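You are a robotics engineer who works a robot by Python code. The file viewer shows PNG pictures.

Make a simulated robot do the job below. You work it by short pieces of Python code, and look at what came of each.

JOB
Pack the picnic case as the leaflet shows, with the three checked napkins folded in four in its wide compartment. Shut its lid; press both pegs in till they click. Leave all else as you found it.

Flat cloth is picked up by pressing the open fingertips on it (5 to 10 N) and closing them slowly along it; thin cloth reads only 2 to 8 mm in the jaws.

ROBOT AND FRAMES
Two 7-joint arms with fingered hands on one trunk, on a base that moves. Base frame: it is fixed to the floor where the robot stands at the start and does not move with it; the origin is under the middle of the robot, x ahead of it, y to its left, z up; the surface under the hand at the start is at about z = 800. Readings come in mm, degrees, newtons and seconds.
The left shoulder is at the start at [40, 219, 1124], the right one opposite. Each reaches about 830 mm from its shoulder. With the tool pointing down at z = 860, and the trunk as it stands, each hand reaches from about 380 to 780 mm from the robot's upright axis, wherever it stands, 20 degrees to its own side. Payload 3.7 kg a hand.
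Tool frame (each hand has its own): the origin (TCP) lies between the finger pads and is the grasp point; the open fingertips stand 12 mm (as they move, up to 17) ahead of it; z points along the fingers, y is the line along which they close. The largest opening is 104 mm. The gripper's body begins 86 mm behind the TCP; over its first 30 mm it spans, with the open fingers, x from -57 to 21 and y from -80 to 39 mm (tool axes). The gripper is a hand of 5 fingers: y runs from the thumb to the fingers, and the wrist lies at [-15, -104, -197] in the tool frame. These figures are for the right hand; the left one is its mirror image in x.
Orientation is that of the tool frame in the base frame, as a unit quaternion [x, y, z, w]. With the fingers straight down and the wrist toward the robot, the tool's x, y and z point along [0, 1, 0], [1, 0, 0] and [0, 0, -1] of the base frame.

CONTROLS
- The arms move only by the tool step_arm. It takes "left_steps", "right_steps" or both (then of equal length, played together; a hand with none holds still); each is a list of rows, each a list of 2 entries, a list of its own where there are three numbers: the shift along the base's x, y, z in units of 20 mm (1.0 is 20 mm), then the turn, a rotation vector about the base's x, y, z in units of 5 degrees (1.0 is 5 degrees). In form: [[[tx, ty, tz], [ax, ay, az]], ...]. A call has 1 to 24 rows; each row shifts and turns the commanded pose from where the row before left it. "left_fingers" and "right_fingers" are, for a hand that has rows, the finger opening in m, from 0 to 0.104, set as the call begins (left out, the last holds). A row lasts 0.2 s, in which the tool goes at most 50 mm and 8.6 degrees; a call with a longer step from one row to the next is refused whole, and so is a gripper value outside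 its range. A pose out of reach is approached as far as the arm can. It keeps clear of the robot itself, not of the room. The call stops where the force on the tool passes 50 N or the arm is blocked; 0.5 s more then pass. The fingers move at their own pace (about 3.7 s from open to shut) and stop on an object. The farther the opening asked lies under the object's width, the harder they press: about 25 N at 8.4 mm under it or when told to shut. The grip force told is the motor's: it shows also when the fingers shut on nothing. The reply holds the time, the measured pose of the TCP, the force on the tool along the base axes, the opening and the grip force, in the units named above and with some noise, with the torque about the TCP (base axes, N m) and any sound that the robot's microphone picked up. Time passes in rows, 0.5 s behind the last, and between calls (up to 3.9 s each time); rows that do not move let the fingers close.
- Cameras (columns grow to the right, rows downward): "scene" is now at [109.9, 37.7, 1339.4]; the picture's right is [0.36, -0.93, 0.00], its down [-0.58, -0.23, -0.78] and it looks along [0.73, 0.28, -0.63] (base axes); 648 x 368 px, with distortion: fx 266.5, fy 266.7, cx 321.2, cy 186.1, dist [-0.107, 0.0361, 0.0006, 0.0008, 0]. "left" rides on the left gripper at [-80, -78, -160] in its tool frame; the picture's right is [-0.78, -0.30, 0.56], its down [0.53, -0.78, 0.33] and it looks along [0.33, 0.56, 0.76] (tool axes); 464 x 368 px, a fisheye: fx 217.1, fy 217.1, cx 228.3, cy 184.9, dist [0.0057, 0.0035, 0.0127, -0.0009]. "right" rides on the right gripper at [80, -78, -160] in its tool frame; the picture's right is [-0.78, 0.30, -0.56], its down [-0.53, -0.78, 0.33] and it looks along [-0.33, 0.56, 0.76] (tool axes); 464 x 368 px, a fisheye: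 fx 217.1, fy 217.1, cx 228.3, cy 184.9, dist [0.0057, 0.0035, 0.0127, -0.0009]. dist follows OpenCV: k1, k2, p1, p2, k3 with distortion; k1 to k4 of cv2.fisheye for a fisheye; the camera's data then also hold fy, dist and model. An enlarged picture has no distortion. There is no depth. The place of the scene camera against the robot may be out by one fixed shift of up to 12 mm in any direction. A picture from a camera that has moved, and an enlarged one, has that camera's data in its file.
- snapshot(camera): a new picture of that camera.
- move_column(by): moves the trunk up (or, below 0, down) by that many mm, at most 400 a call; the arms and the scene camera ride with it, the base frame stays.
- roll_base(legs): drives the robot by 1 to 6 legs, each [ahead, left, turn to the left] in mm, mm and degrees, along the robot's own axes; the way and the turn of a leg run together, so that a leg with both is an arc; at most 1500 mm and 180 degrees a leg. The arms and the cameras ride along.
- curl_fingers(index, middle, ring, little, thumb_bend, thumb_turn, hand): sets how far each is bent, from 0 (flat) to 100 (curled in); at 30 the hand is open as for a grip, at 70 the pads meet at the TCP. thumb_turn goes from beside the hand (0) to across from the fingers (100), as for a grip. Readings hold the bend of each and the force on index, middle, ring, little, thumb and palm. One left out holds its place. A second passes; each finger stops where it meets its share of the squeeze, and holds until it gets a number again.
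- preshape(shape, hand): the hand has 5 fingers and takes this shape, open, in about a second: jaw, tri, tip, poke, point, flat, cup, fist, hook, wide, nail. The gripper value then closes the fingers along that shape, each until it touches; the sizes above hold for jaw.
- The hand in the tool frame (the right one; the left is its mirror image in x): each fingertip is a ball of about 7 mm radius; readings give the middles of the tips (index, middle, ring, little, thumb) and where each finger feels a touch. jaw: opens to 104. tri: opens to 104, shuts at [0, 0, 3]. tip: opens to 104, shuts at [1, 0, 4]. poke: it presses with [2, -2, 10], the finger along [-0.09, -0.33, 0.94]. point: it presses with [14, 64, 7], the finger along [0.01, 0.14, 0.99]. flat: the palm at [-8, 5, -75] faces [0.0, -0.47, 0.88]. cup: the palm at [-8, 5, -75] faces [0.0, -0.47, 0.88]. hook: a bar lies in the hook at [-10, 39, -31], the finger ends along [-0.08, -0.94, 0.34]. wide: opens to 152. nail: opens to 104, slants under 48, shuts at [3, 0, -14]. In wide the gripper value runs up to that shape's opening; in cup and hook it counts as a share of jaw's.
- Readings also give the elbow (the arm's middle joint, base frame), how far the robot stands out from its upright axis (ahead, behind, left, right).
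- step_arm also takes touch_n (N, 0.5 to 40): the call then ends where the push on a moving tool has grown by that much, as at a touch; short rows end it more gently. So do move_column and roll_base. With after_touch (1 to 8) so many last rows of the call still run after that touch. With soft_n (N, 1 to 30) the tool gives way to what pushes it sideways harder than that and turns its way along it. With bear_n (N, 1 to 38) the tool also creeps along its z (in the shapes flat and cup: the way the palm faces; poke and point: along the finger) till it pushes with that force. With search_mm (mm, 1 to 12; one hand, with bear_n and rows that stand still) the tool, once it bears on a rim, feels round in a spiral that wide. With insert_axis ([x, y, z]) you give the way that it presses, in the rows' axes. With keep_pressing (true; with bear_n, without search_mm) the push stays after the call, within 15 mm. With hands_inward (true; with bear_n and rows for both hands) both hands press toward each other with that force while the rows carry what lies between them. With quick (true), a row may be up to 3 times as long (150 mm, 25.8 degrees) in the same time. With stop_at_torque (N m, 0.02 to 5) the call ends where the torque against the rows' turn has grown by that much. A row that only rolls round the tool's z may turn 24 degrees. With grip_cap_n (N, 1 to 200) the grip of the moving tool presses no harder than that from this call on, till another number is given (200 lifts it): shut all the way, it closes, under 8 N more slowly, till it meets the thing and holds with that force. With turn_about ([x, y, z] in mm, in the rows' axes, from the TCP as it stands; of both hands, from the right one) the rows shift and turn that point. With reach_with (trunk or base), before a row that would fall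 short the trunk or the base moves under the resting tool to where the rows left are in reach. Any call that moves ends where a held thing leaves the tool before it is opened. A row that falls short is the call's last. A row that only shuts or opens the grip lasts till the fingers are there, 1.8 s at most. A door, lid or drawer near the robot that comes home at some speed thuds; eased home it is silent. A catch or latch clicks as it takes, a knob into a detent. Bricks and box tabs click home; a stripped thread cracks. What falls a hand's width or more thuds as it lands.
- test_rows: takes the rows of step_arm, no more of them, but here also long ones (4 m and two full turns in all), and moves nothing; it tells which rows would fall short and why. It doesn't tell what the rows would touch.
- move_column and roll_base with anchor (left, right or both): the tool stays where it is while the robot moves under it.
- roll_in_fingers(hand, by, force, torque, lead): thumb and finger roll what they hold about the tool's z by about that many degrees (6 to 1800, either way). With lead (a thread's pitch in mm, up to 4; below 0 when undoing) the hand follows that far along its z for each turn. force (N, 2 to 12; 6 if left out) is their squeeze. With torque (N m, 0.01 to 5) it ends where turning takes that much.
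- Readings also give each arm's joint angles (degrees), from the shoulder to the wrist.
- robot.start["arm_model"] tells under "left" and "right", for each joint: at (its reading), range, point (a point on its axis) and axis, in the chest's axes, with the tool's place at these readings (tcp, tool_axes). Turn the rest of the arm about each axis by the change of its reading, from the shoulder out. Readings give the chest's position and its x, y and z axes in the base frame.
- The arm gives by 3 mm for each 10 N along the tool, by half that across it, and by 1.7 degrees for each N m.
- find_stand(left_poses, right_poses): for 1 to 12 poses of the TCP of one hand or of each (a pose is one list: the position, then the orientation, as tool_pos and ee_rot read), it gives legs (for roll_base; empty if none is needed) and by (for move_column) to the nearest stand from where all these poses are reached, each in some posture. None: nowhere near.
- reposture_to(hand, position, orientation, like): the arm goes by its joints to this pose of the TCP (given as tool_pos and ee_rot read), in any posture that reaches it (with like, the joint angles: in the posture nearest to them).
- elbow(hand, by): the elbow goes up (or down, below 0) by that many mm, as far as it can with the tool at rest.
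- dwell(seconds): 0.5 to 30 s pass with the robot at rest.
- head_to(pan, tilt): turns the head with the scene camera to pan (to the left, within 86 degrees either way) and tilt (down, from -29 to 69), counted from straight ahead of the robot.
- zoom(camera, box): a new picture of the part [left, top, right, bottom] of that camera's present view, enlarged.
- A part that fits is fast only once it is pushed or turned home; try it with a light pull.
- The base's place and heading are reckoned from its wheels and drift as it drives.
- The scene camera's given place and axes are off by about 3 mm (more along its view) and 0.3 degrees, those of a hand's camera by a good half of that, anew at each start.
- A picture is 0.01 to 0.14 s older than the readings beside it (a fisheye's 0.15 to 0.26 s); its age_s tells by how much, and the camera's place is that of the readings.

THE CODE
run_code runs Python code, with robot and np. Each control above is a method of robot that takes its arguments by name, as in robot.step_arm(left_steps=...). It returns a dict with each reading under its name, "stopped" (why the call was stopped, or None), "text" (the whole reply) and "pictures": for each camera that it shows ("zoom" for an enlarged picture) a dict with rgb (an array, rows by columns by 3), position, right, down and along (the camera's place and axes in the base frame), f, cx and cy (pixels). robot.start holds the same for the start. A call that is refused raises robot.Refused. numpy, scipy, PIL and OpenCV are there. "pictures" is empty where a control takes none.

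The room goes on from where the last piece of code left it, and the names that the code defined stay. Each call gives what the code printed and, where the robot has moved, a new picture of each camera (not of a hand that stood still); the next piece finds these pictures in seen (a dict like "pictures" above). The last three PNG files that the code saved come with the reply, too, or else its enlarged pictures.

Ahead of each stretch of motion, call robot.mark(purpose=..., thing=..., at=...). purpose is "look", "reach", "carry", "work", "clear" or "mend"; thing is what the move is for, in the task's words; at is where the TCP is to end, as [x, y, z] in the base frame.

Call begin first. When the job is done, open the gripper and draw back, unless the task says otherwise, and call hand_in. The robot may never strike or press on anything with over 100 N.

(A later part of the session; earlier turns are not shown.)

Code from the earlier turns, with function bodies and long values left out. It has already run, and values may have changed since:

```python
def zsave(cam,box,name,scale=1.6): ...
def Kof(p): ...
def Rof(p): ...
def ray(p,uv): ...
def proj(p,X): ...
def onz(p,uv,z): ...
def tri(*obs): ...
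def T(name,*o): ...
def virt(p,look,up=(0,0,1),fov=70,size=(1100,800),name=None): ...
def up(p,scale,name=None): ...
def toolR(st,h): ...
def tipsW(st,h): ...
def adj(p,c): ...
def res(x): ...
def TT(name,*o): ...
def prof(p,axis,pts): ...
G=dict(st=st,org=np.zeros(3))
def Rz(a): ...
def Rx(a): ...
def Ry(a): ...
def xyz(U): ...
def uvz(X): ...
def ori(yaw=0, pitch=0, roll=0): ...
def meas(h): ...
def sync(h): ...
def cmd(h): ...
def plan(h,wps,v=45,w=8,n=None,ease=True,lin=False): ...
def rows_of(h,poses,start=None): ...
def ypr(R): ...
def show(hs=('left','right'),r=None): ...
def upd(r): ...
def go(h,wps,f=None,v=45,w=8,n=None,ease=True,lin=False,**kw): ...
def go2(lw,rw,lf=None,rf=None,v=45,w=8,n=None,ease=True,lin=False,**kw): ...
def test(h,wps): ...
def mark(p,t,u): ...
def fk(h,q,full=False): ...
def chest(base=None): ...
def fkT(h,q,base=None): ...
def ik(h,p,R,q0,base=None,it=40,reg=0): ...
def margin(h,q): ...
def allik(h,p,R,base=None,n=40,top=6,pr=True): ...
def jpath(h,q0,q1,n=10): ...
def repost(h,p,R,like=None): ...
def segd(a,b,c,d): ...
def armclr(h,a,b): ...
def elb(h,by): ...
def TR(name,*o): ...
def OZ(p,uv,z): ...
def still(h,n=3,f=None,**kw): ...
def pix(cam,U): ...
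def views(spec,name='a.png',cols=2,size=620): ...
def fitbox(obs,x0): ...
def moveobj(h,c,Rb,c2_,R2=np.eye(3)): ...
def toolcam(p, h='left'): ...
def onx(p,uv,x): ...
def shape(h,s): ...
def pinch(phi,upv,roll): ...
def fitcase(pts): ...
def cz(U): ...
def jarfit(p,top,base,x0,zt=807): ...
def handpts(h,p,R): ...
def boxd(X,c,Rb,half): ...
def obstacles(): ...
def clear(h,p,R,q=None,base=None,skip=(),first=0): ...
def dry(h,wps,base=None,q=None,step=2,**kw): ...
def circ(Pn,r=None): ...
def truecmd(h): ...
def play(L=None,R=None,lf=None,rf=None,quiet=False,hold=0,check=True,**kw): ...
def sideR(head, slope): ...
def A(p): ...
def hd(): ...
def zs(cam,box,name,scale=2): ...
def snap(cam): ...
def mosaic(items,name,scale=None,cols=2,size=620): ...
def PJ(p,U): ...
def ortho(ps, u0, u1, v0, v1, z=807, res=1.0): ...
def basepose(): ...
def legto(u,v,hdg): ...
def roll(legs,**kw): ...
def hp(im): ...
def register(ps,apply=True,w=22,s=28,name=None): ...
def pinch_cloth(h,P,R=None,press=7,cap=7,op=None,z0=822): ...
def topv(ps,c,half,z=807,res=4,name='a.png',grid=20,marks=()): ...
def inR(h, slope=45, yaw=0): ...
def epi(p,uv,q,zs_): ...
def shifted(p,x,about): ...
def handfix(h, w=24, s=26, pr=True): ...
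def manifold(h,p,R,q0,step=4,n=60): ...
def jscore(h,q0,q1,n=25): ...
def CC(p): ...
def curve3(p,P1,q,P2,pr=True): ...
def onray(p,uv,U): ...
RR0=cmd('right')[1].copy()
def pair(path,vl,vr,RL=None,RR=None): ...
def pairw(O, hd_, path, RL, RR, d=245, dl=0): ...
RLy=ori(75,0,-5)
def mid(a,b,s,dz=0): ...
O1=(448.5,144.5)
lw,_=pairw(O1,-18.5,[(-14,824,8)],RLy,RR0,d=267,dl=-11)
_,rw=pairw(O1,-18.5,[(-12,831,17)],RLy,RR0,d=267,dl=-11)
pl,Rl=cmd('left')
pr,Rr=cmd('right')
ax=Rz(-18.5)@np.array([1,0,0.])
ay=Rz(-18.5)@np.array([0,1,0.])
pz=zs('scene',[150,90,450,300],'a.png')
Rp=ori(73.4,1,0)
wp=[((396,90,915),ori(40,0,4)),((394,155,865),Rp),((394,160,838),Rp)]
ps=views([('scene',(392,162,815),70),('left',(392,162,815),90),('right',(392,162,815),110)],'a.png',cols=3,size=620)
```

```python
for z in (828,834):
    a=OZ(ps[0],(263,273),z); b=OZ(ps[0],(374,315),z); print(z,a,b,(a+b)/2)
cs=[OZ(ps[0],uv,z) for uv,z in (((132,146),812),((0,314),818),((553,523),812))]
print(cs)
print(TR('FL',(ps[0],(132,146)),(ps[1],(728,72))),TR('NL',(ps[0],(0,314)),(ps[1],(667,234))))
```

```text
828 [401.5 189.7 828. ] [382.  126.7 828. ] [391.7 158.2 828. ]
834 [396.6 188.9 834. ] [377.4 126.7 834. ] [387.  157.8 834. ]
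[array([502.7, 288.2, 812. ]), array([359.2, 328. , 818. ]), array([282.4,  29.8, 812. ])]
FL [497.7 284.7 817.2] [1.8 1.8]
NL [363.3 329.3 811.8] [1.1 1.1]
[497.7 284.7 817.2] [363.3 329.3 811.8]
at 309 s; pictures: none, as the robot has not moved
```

```python
mark('reach','red napkin: pinch both layers at the middle',(393,161,816))
go('right',[(393,161,826)],v=8,quiet=True)
go('right',[(393,161,808)],v=2.5,ease=False,touch_n=3,check=False)
still('right',4,bear_n=8)
still('right',14,f=0,bear_n=8,grip_cap_n=7)
still('right',2,f=0,grip_cap_n=14)
print(G['st']['right_fingertips'])
ps=views([('scene',(392,162,815),70),('left',(400,220,815),90),('right',(392,162,815),110)],'a.png',cols=3,size=620)
```

```text
>> stopped in row 6 (right hand): the force on the tool changed by as much as was asked; the commanded pose now lies on the row's line, as far along as the tool got | stopped in row 6 (right hand): the force on the tool changed by as much as was asked; the commanded pose now lies on the row's line, as far along as the tool got
R [393.2 160.4 819.5] ypr [73.2  0.7  0.1] d [0. 0. 0.] F [-0.7 -0.6  0.8] Tq [0.02, -0.08, -0.04] op 49.9 grip 0.1 [0.0, 0.0, 0.0, 0.0, 0.1, 0.0] elb [ 234. -200. 1065.] q [79, 21, -94, 84, 88, -44, -12]
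R [393.1 160.8 819.1] ypr [73.2  0.7 -0. ] d [0. 0. 0.] F [-1.3 -1.4  7.8] Tq [-0.18, -0.05, -0.04] op 50.8 grip 0.0 [0.1, 0.1, 0.1, 0.0, 0.1, 0.0] elb [ 234. -199. 1064.] q [79, 21, -94, 84, 88, -44, -12]
R [392.8 160.7 819.1] ypr [73.1  0.7 -0. ] d [0. 0. 0.] F [-1.3 -2.1  8.1] Tq [-0.14, 0.01, -0.04] op 2.3 grip 7.0 [0.0, 0.1, 0.0, 0.0, 0.0, 0.0] elb [ 233. -199. 1064.] q [79, 21, -94, 84, 88, -44, -12]
R [393.2 161.9 819. ] ypr [73.2  1.  -0. ] d [ 0.4  1.2 -0.1] F [-1.1 -0.1  7.3] Tq [-0.01, -0.05, -0.05] op 0.7 grip 14.0 [0.0, 0.0, 0.1, 0.1, 0.0, 0.0] elb [ 234. -199. 1063.] q [79, 21, -94, 84, 88, -44, -12]
[[3.1, -4.4, 0.8], [-7.6, -2.2, -57.8], [-24.4, -4.5, -65.5], [-37.5, -4.9, -70.4], [-0.8, -18.9, 2.2]]
at 319 s; pictures: scene, right, a.png
```

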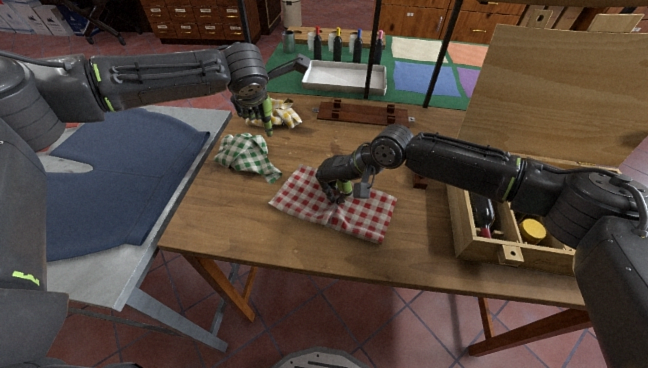

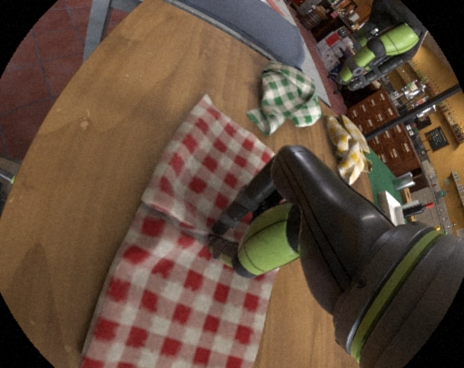

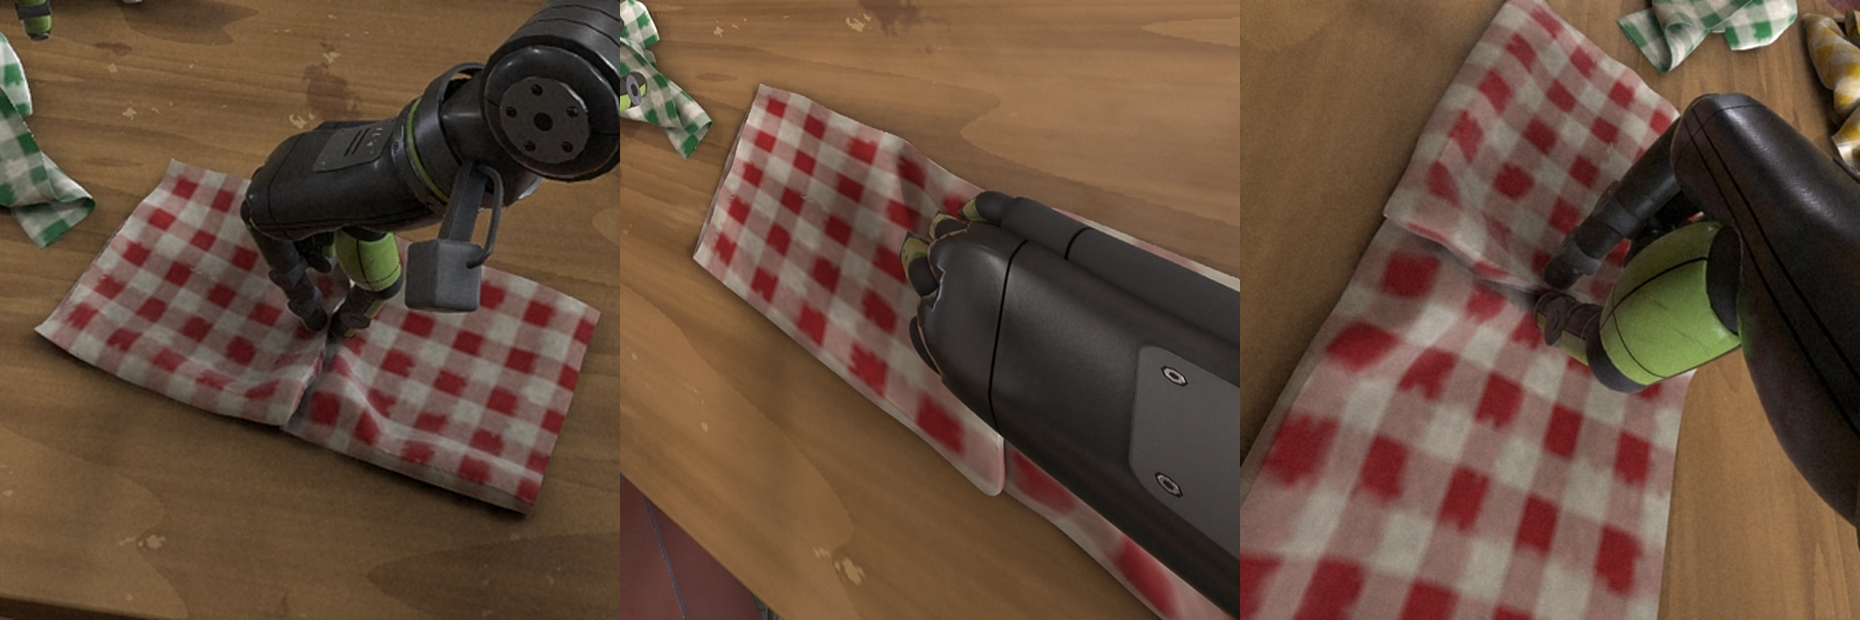

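```python
mark('work','red napkin: second fold, lift by its middle',(393,161,865))
go('right',[(393,161,865)],v=8)
print(G['st']['right_fingertips'])
ps=views([('scene',(392,162,825),70),('left',(400,220,825),90),('right',(392,162,840),100)],'a.png',cols=3,size=620)
```

```text
R [393.5 161.  860.6] ypr [73.2  0.8  0.1] d [ 0.5 -0.  -4.4] F [-0.7 -0.4 -0.6] Tq [0.1, -0.1, -0.04] op 0.0 grip 13.8 [0.0, 0.1, 0.1, 0.0, 0.0, 0.0] elb [ 236. -204. 1083.] q [82, 22, -91, 87, 90, -48, -10]
[[3.8, -4.4, 0.2], [-7.6, -2.2, -57.8], [-24.4, -4.5, -65.5], [-37.5, -4.9, -70.4], [-0.7, -18.4, 1.3]]
at 321 s; pictures: scene, right, a.png
```

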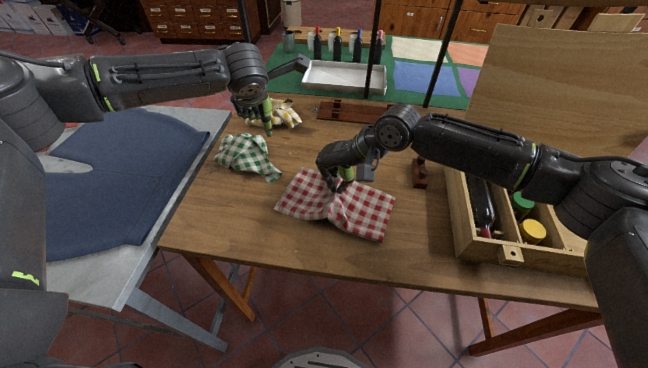

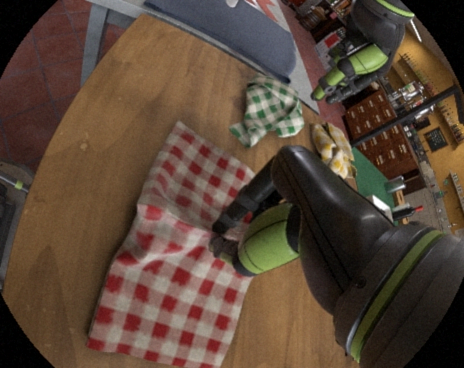

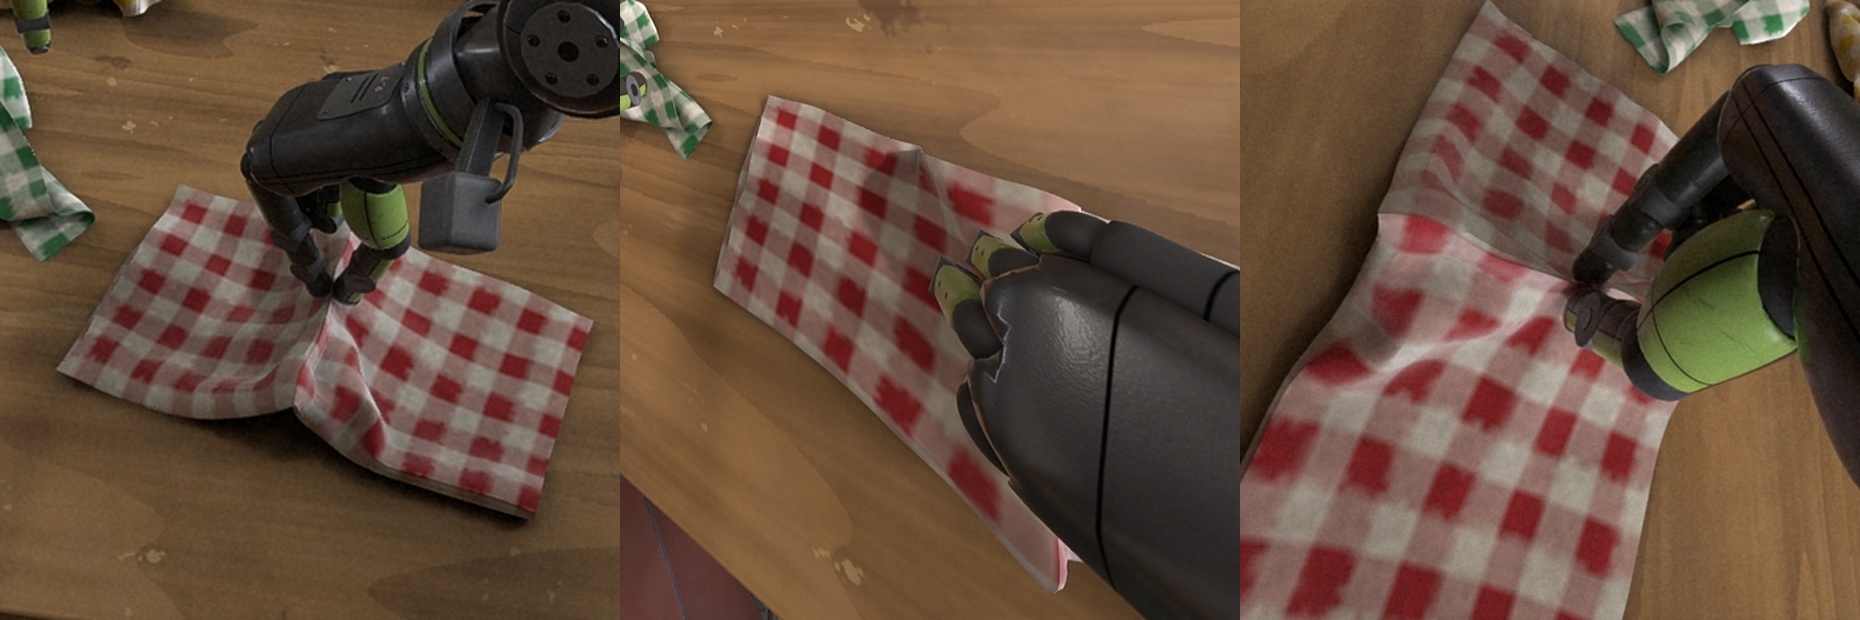

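```python
mark('work','red napkin: second fold, lift till the halves hang together',(393,155,1005))
go('right',[(393,155,1005)],v=16,hold=2)
print(G['st']['right_fingertips'])
ps=views([('scene',(392,150,920),70),('left',(392,150,900),110),('right',(392,150,920),100)],'a.png',cols=3,size=620)
```

```text
R [ 393.3  155.5 1001. ] ypr [73.3  0.8  0.1] d [ 0.3  0.5 -4. ] F [-0.6 -0.3 -0.6] Tq [0.08, -0.08, -0.03] op 0.0 grip 14.3 [0.0, 0.1, 0.1, 0.1, 0.0, 0.0] elb [ 236. -207. 1152.] q [95, 22, -83, 87, 100, -61, -9]
[[3.8, -4.4, 0.2], [-7.6, -2.2, -57.8], [-24.4, -4.5, -65.5], [-37.5, -4.9, -70.4], [-0.7, -18.4, 1.3]]
at 324 s; pictures: scene, right, a.png
```

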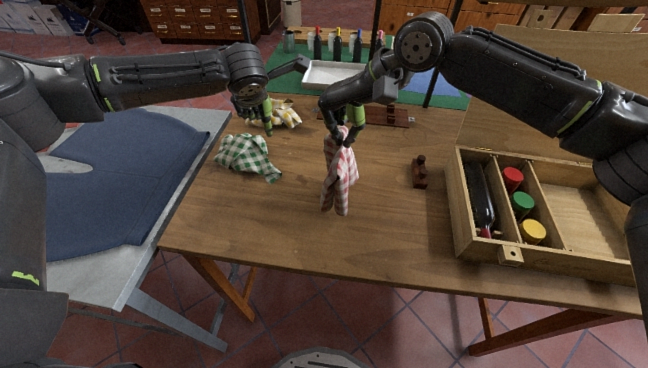

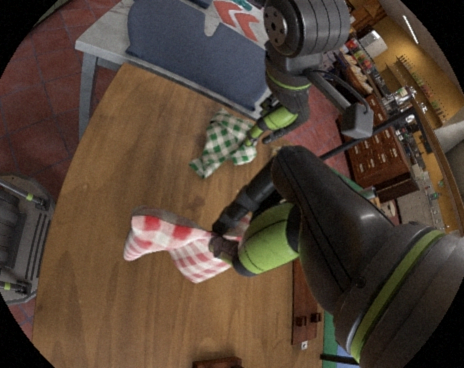

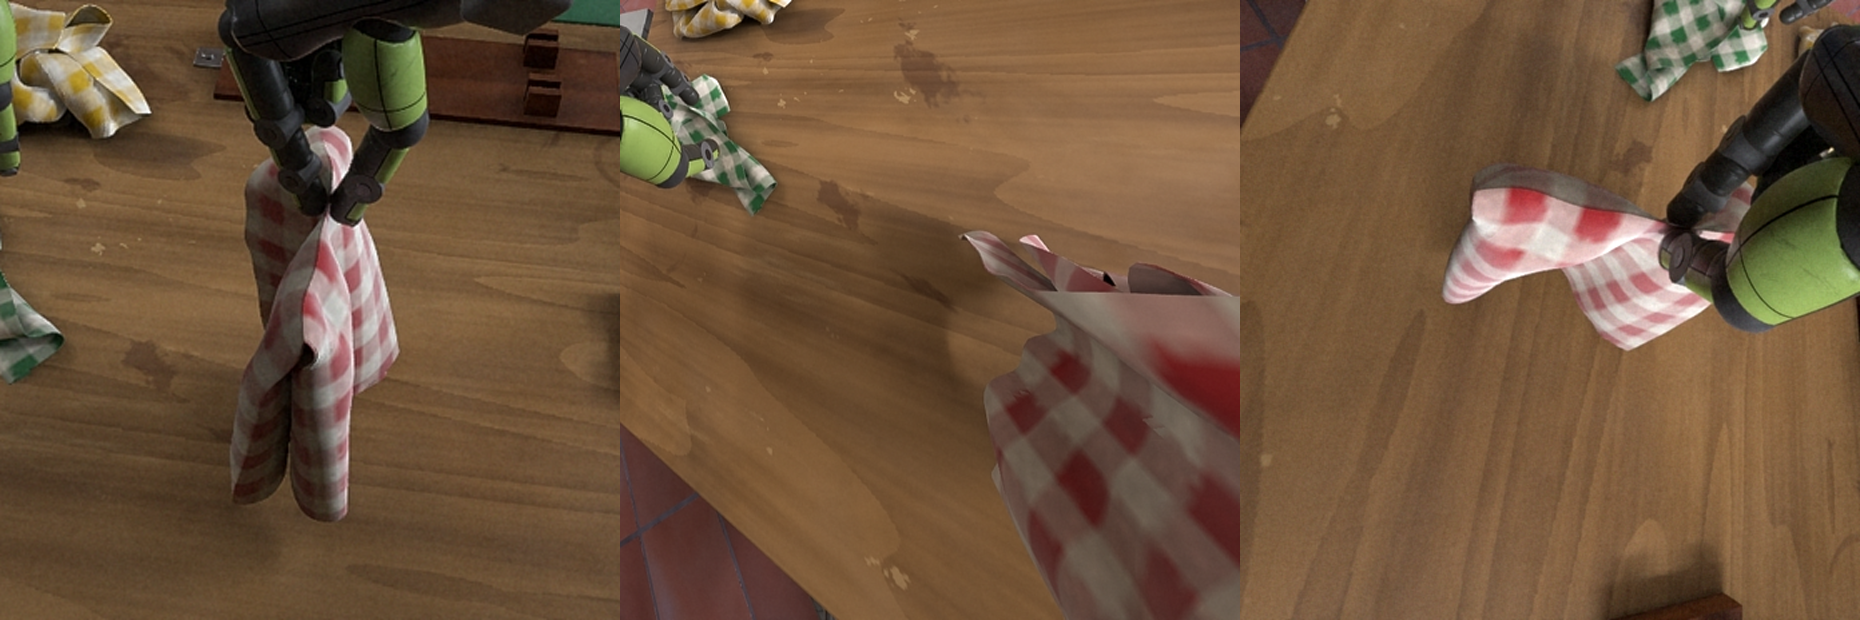

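```python
print(cz((264.5,-315,815)),cz((516,-315,815)),cz((264.5,-518,815)),cz((516,-518,815)))
wp=[((390,60,1060),ori(55,2,0)),((400,-200,1075),ori(20,5,0)),((470,-390,1065),ori(0,5,0)),((497,-420,1030),ori(-2.3,5,0)),((500,-420,995),ori(-2.3,5,0))]
test('right',wp); dry('right',wp+[((440,-418,945),ori(-2.3,15,0)),((372,-415,845),ori(-2.3,22,0))],step=3,skip=('case',))
mark('carry','red napkin into the wide compartment',(500,-420,995))
go('right',wp,v=32,w=7,hold=3)
ps=views([('scene',(480,-420,900),50),('right',(480,-420,880),110),('left',(480,-420,900),35)],'a.png',cols=3,size=620)
```

```text
[ 277.6 -308.8  815. ] [ 528.9 -319.   815. ] [ 269.4 -511.7  815. ] [ 520.7 -521.9  815. ]
right every row is in reach
right fingertips at the last pose, as now bent (base frame): [[608.0, -203.0, 989.0], [608.0, -215.0, 1048.0], [611.0, -232.0, 1055.0], [614.0, -243.0, 1060.0], [596.0, -211.0, 987.0]]
[ 392.  139. 1017.] e 0 m 48 {}
[ 390.   20. 1065.] e 0 m 42 {}
[ 395. -111. 1073.] e 0 m 38 {}
[ 407. -242. 1075.] e 0 m 44 {}
[ 455. -364. 1068.] e 0 m 47 {}
[ 496. -420.  985.] e 0 m 60 {'lid': (12, 1)}
[ 401. -416.  896.] e 0 m 49 {}
[ 372. -415.  845.] e 0 m 40 {'table': (15, 2)}
R [ 499.5 -419.7  990.3] ypr [-2.   5.2  0.2] d [-0.5  0.3 -4.7] F [-0.6 -0.4 -0.5] Tq [0.05, -0.12, 0.03] op 0.0 grip 14.0 [0.0, 0.0, 0.0, 0.0, 0.0, 0.0] elb [  87. -386. 1140.] q [96, 66, -88, 60, 91, -56, -3]
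at 332 s; pictures: scene, right, a.png
```

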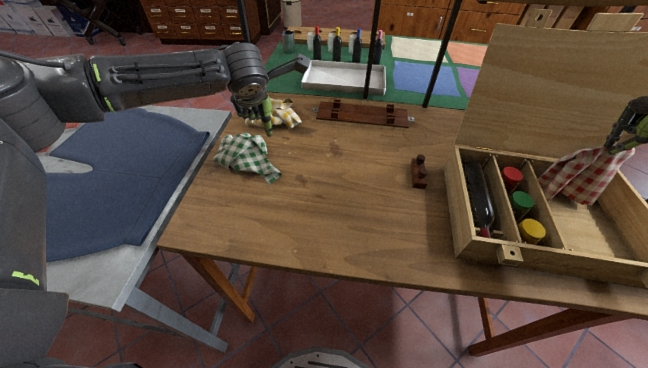

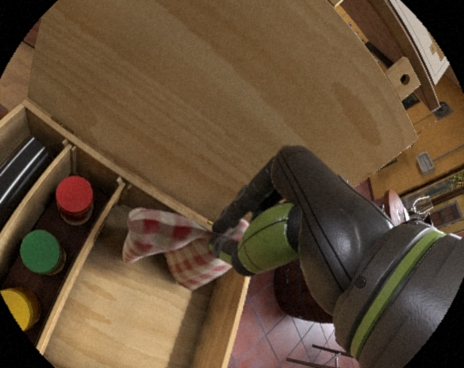

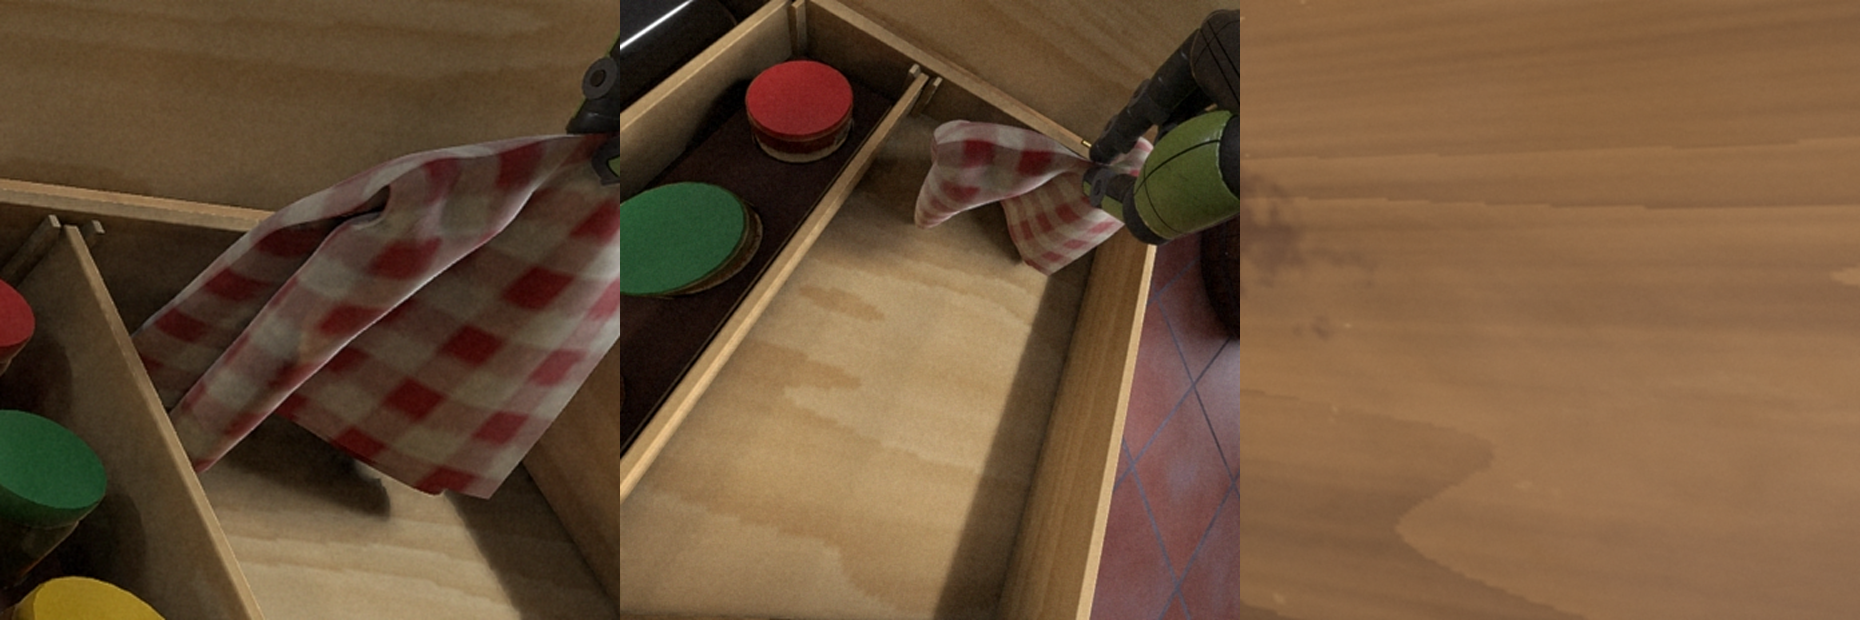

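```python
sync('right')
TR('nearR',(ps[0],(490,498)),(ps[1],(1046,273)))
TR('nearL',(ps[0],(200,472)),(ps[1],(922,226)))
TR('spineL',(ps[0],(385,205)),(ps[1],(937,140)))
TR('nearR2',(ps[0],(438,494)),(ps[1],(1022,262)))
```

```text
nearR [ 461.9 -485.7  819.3] [1.5 1.5]
nearL [ 461.5 -377.9  817.1] [2.6 2.6]
spineL [ 472.2 -350.   957. ] [5.7 5.7]
nearR2 [ 461.4 -463.1  820.3] [3.8 3.8]
at 332 s; pictures: none, as the robot has not moved
```

```python
mark('carry','red napkin: lay it down in the wide compartment',(415,-417,955))
go('right',[((462,-419,984),ori(-2.3,17,0)),((415,-417,958),ori(-2.3,24,0))],v=14,w=5,hold=1)
ps=views([('scene',(450,-420,880),50),('right',(450,-420,860),110)],'a.png',cols=2,size=700)
```

```text
R [ 414.9 -416.3  958.1] ypr [-2.4 24.1 -0.1] d [-0.1  0.7  0.1] F [-0.5 -0.7 -0.6] Tq [0.06, -0.12, 0.09] op 0.0 grip 13.3 [0.0, 0.0, 0.1, 0.0, 0.0, 0.0] elb [ -55. -424. 1122.] q [86, 92, -90, 96, 75, -25, 16]
at 334 s; pictures: scene, right, a.png
```

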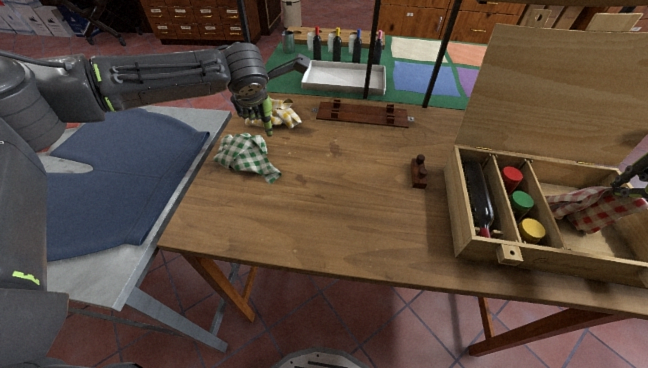

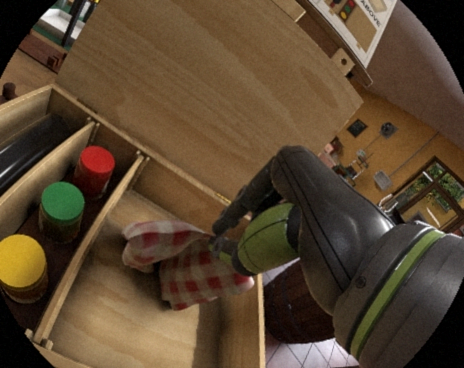

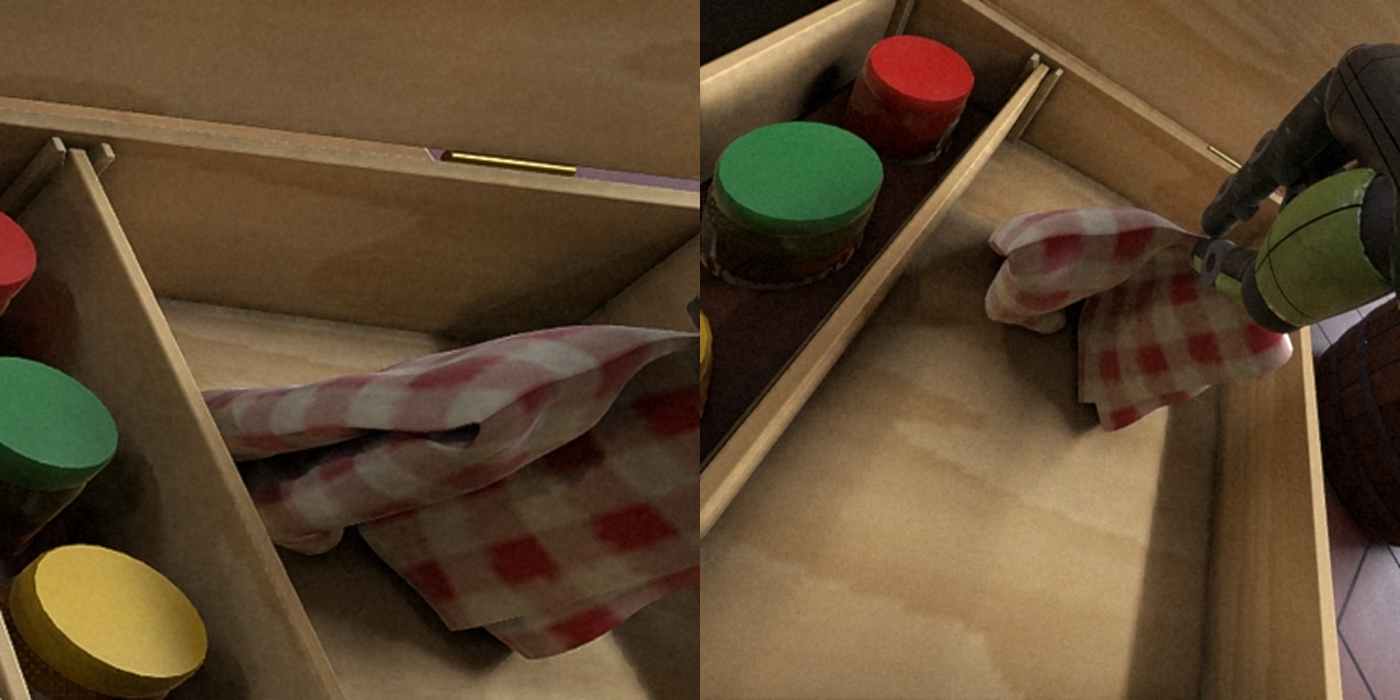

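```python
TR('nearR',(ps[0],(530,657)),(ps[1],(1105,431)))
TR('nearR2',(ps[0],(452,631)),(ps[1],(1081,402)))
TR('nearL',(ps[0],(320,553)),(ps[1],(1052,332)))
TR('spineL',(ps[0],(478,432)),(ps[1],(1005,258)))
print(OZ(ps[0],(205,395),817),OZ(ps[0],(530,657),817),OZ(ps[1],(1105,431),817),OZ(ps[1],(1081,402),817),OZ(ps[1],(1052,332),817))
ps2=views([('scene',(420,-420,880),75),('right',(420,-420,880),70)],'a.png',cols=2,size=760)
```

```text
nearR [ 384.1 -454.4  803.4] [0.4 0.4]
nearR2 [ 395.5 -438.5  798.6] [1.2 1.2]
nearL [ 425.7 -409.7  797.5] [2.8 2.8]
spineL [ 379.2 -350.2  919.7] [2.5 2.5]
[ 474.6 -379.2  817. ] [ 373.7 -439.4  817. ] [ 379.4 -448.   817. ] [ 389.1 -430.8  817. ] [ 418.4 -403.5  817. ]
at 334 s; pictures: a.png
```

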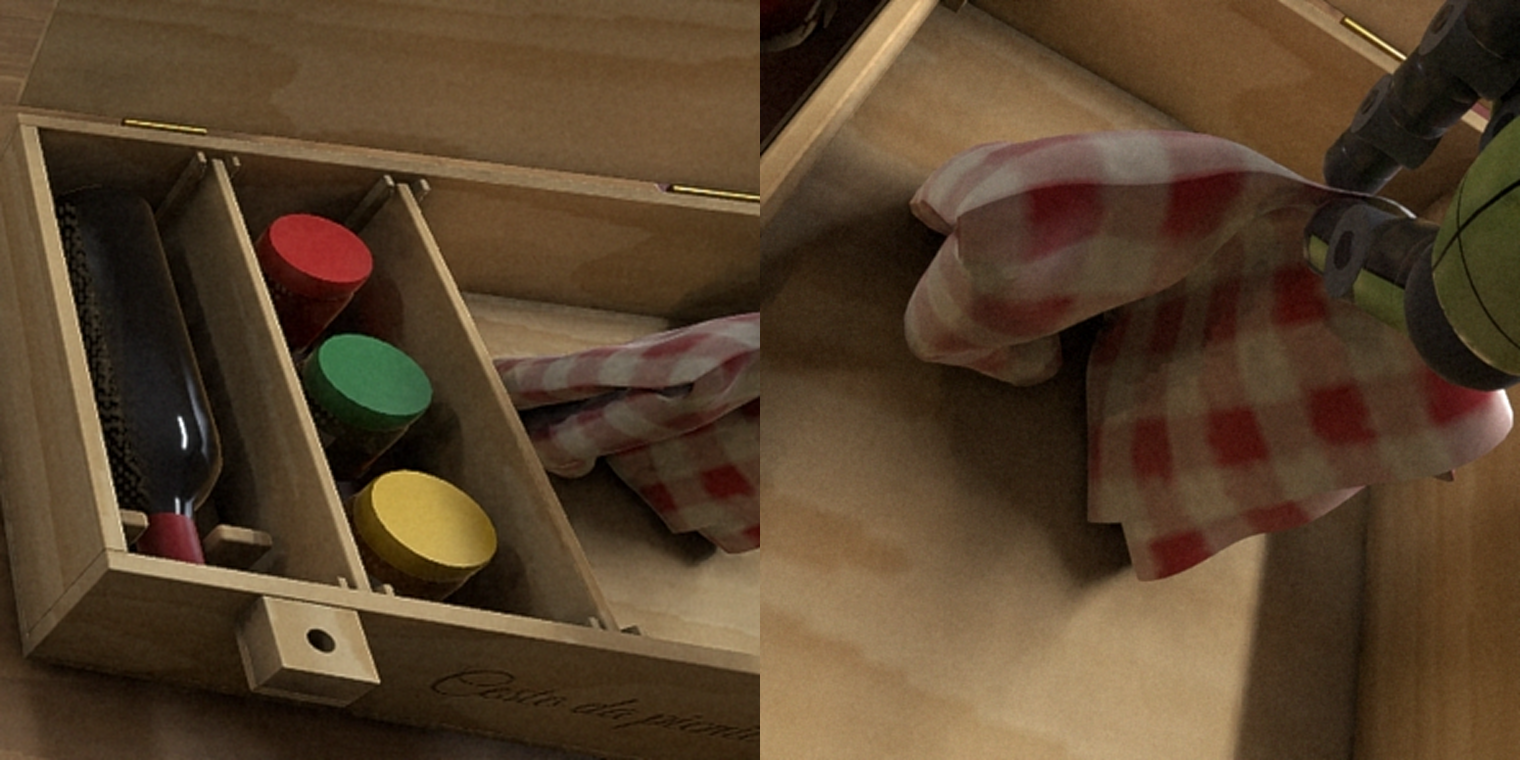

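```python
Rc=lambda p: ori(-2.3,p,0)
wp1=[((375,-415,1020),Rc(16)),((290,-412,1062),Rc(8)),((222,-409,1045),Rc(2)),((208,-409,995),Rc(0))]
wp2=[((265,-411,975),Rc(-3)),((335,-413,945),Rc(-8)),((385,-415,905),Rc(-10))]
test('right',wp1+wp2); dry('right',wp1+wp2,step=4)
mark('mend','red napkin: bring it before the front wall',(208,-409,995))
go('right',wp1,v=26,w=6,hold=1)
ps=views([('scene',(230,-410,880),70),('right',(230,-410,880),120)],'a.png',cols=2,size=700)
```

```text
right every row is in reach
right fingertips at the last pose, as now bent (base frame): [[499.0, -240.0, 905.0], [514.0, -246.0, 963.0], [519.0, -263.0, 970.0], [523.0, -274.0, 975.0], [487.0, -247.0, 906.0]]
[ 407. -417.  976.] e 0 m 47 {}
[ 274. -411. 1061.] e 0 m 37 {}
[ 271. -411.  973.] e 0 m 38 {}
[ 385. -415.  905.] e 0 m 52 {'case': (1, 0)}
R [ 208.2 -408.3  995.2] ypr [-2.5 -0.1 -0.1] d [0.2 0.7 0.2] F [-0.2 -0.8 -0.5] Tq [0.1, -0.07, 0.06] op 0.0 grip 14.0 [0.0, 0.0, 0.0, 0.0, 0.0, 0.0] elb [-178. -404. 1108.] q [100, 115, -82, 116, 91, -70, 4]
at 337 s; pictures: scene, right, a.png
```

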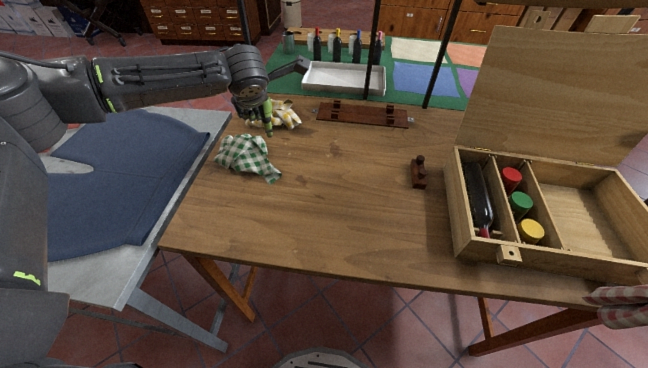

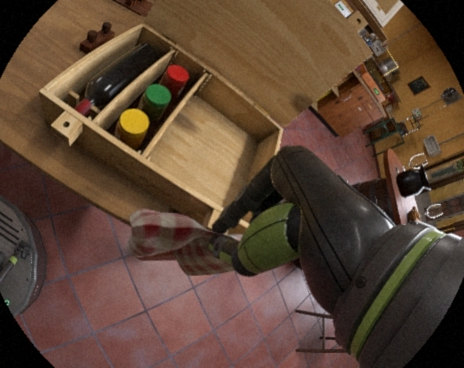

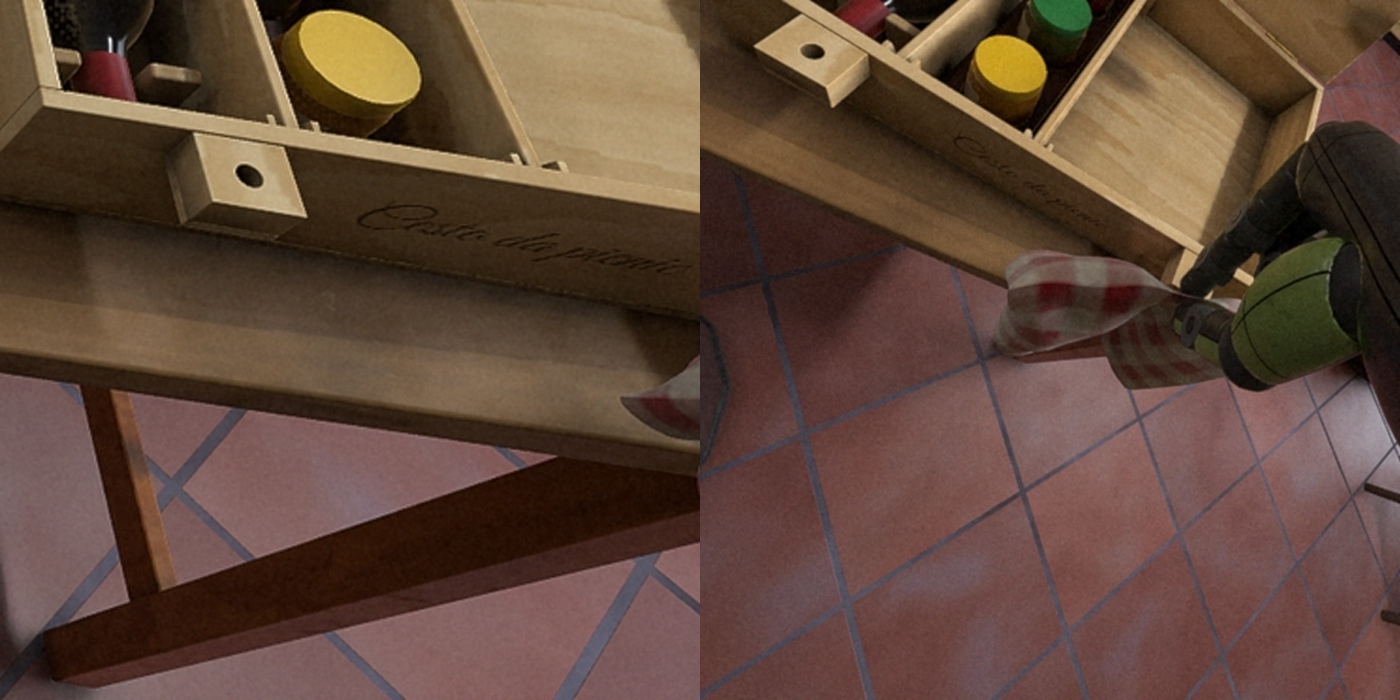

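```python
wp2=[((258,-410,972),Rc(-3)),((315,-412,942),Rc(-8)),((380,-414,908),Rc(-10)),((415,-415,880),Rc(-10))]
mark('carry','red napkin: draw it over the front wall into the wide compartment',(415,-415,880))
go('right',wp2,v=16,w=5,hold=1)
ps=views([('scene',(360,-410,860),60),('right',(360,-410,860),120)],'a.png',cols=2,size=700)
```

```text
R [ 415.4 -414.5  879.7] ypr [-2.3 -9.8 -0.3] d [ 0.4  0.5 -0.3] F [-0.3 -0.3 -0.2] Tq [0.05, -0.05, 0.02] op 0.0 grip 14.0 [0.0, 0.0, 0.1, 0.0, 0.0, 0.1] elb [  52. -402. 1115.] q [84, 73, -88, 72, 88, -59, 2]
at 341 s; pictures: scene, right, a.png
```

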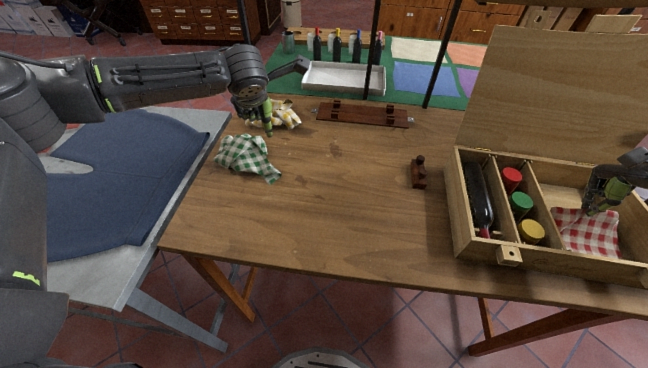

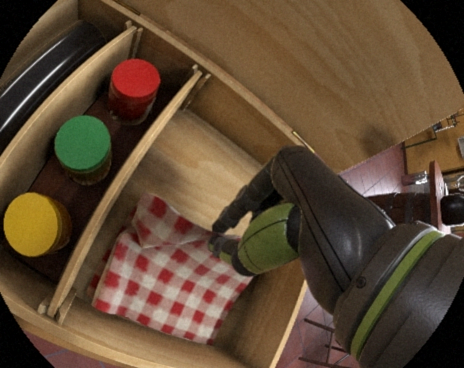

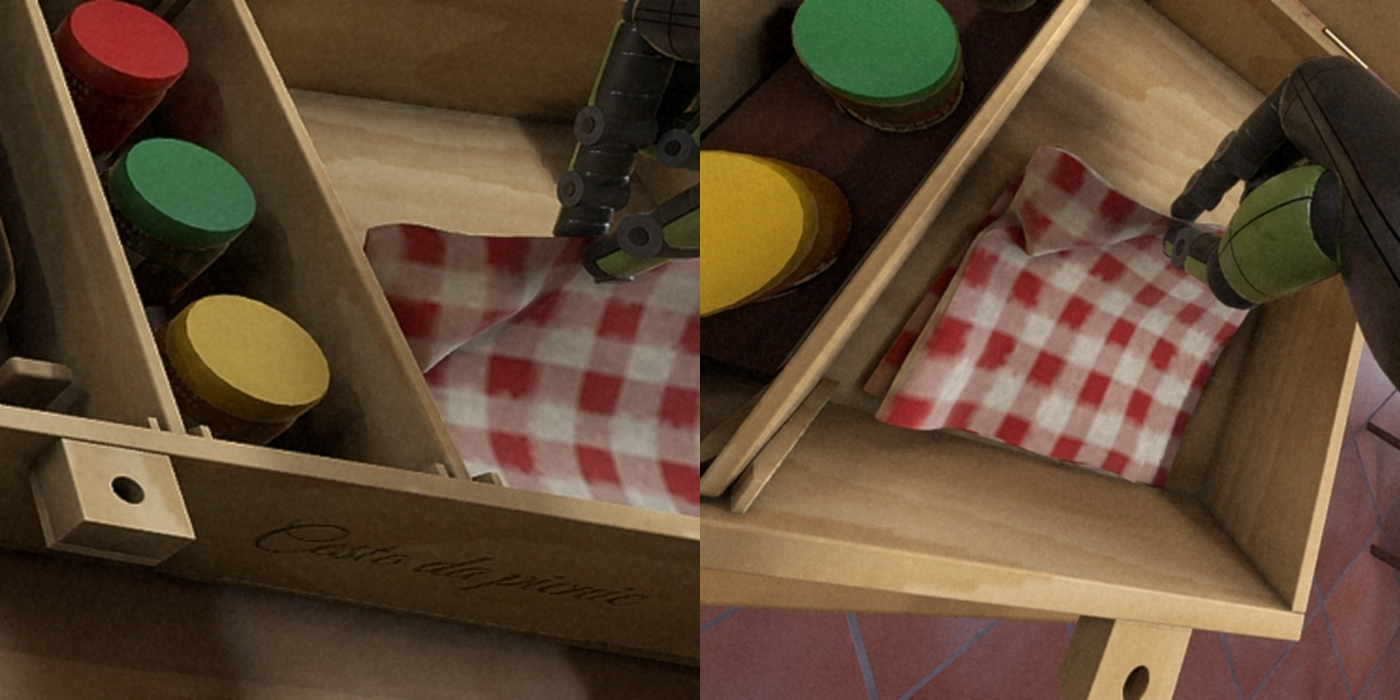

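```python
mark('carry','red napkin: set it down in the wide compartment',(456,-415,843))
go('right',[((440,-415,860),Rc(-7)),((456,-415,843),Rc(-3))],v=10,w=4)
mark('clear','red napkin: let go',(440,-400,960))
still('right',5,f=22,quiet=True)
go('right',[((461,-415,858),Rc(-2)),((460,-412,900),Rc(0)),((430,-390,975),Rc(3))],v=20,w=4)
ps=views([('scene',(380,-410,860),60),('right',(380,-410,830),90)],'a.png',cols=2,size=760)
```

```text
R [ 456.1 -414.5  843. ] ypr [-2.3 -3.1 -0.1] d [0.1 0.5 0. ] F [-0.9  0.1 -0.6] Tq [-0.0, -0.15, 0.0] op 0.0 grip 13.8 [0.0, 0.0, 0.0, 0.0, 0.0, 0.0] elb [  72. -393. 1098.] q [78, 68, -88, 66, 89, -46, 0]
R [ 429.9 -390.   974.6] ypr [-2.3  2.9 -0.2] d [-0.1 -0.  -0.4] F [-0.5 -0.7 -0.1] Tq [0.08, -0.09, 0.05] op 23.2 grip 0.2 [0.0, 0.1, 0.0, 0.0, 0.0, 0.1] elb [  23. -412. 1128.] q [94, 78, -86, 84, 83, -58, 11]
at 347 s; pictures: scene, right, a.png
```

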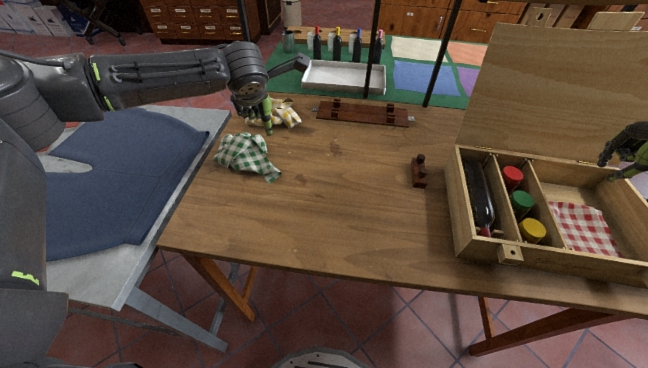

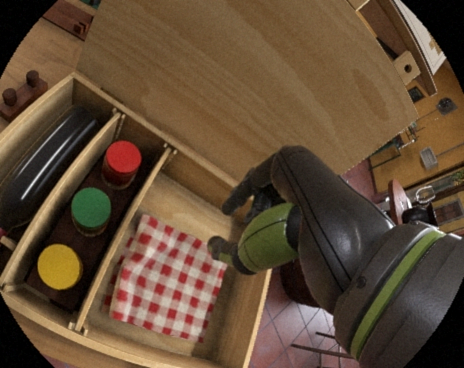

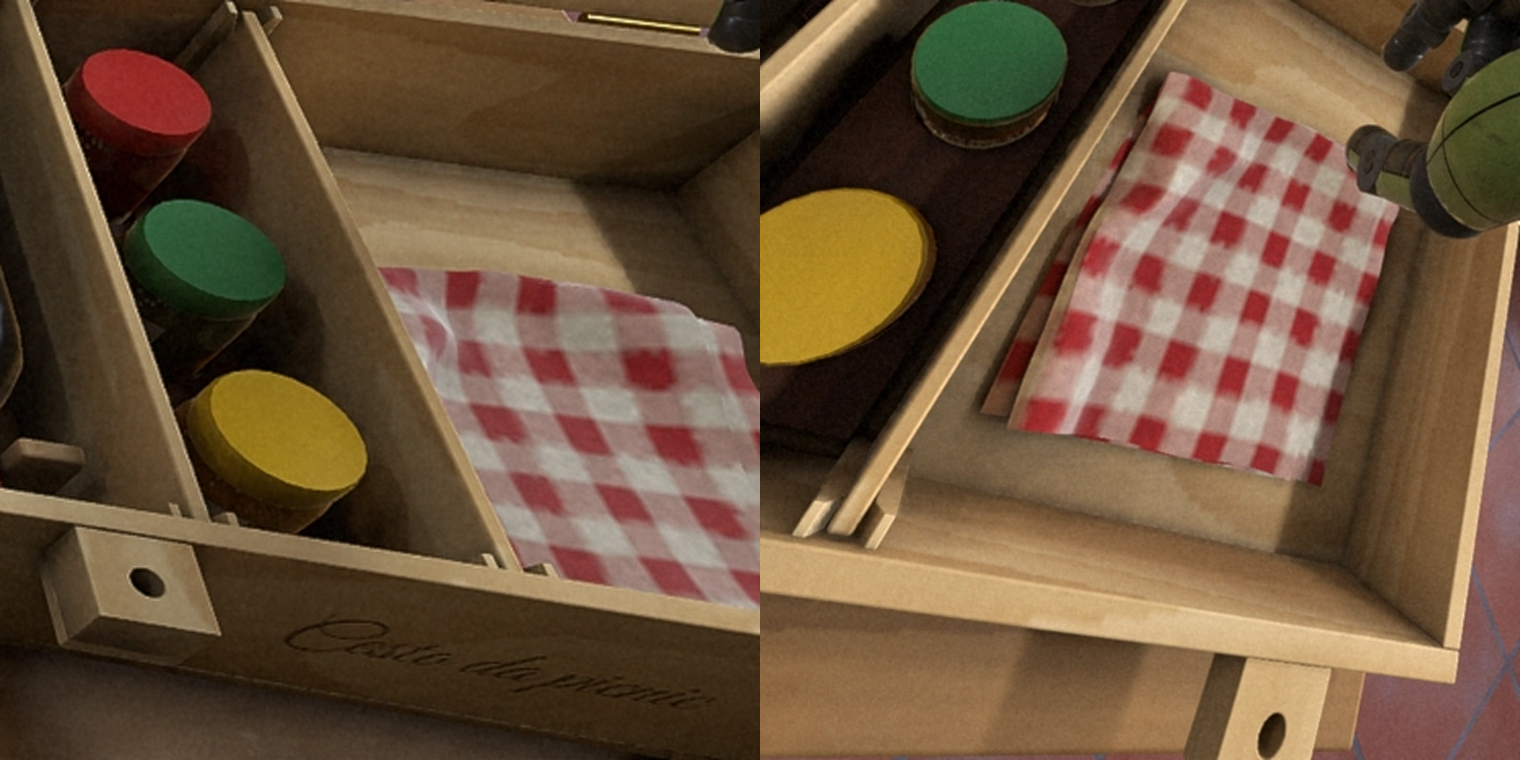

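```python
topv([ps[1]],(390,-415),120,z=822,res=3.5,name='b.png')
ps=views([('scene',(500,400,820),40),('left',(480,380,815),75)],'a.png',cols=2,size=860)
topv([ps[0]],(505,410),125,z=812,res=3.5,name='c.png')
```

```text
at 347 s; pictures: b.png, a.png, c.png
```

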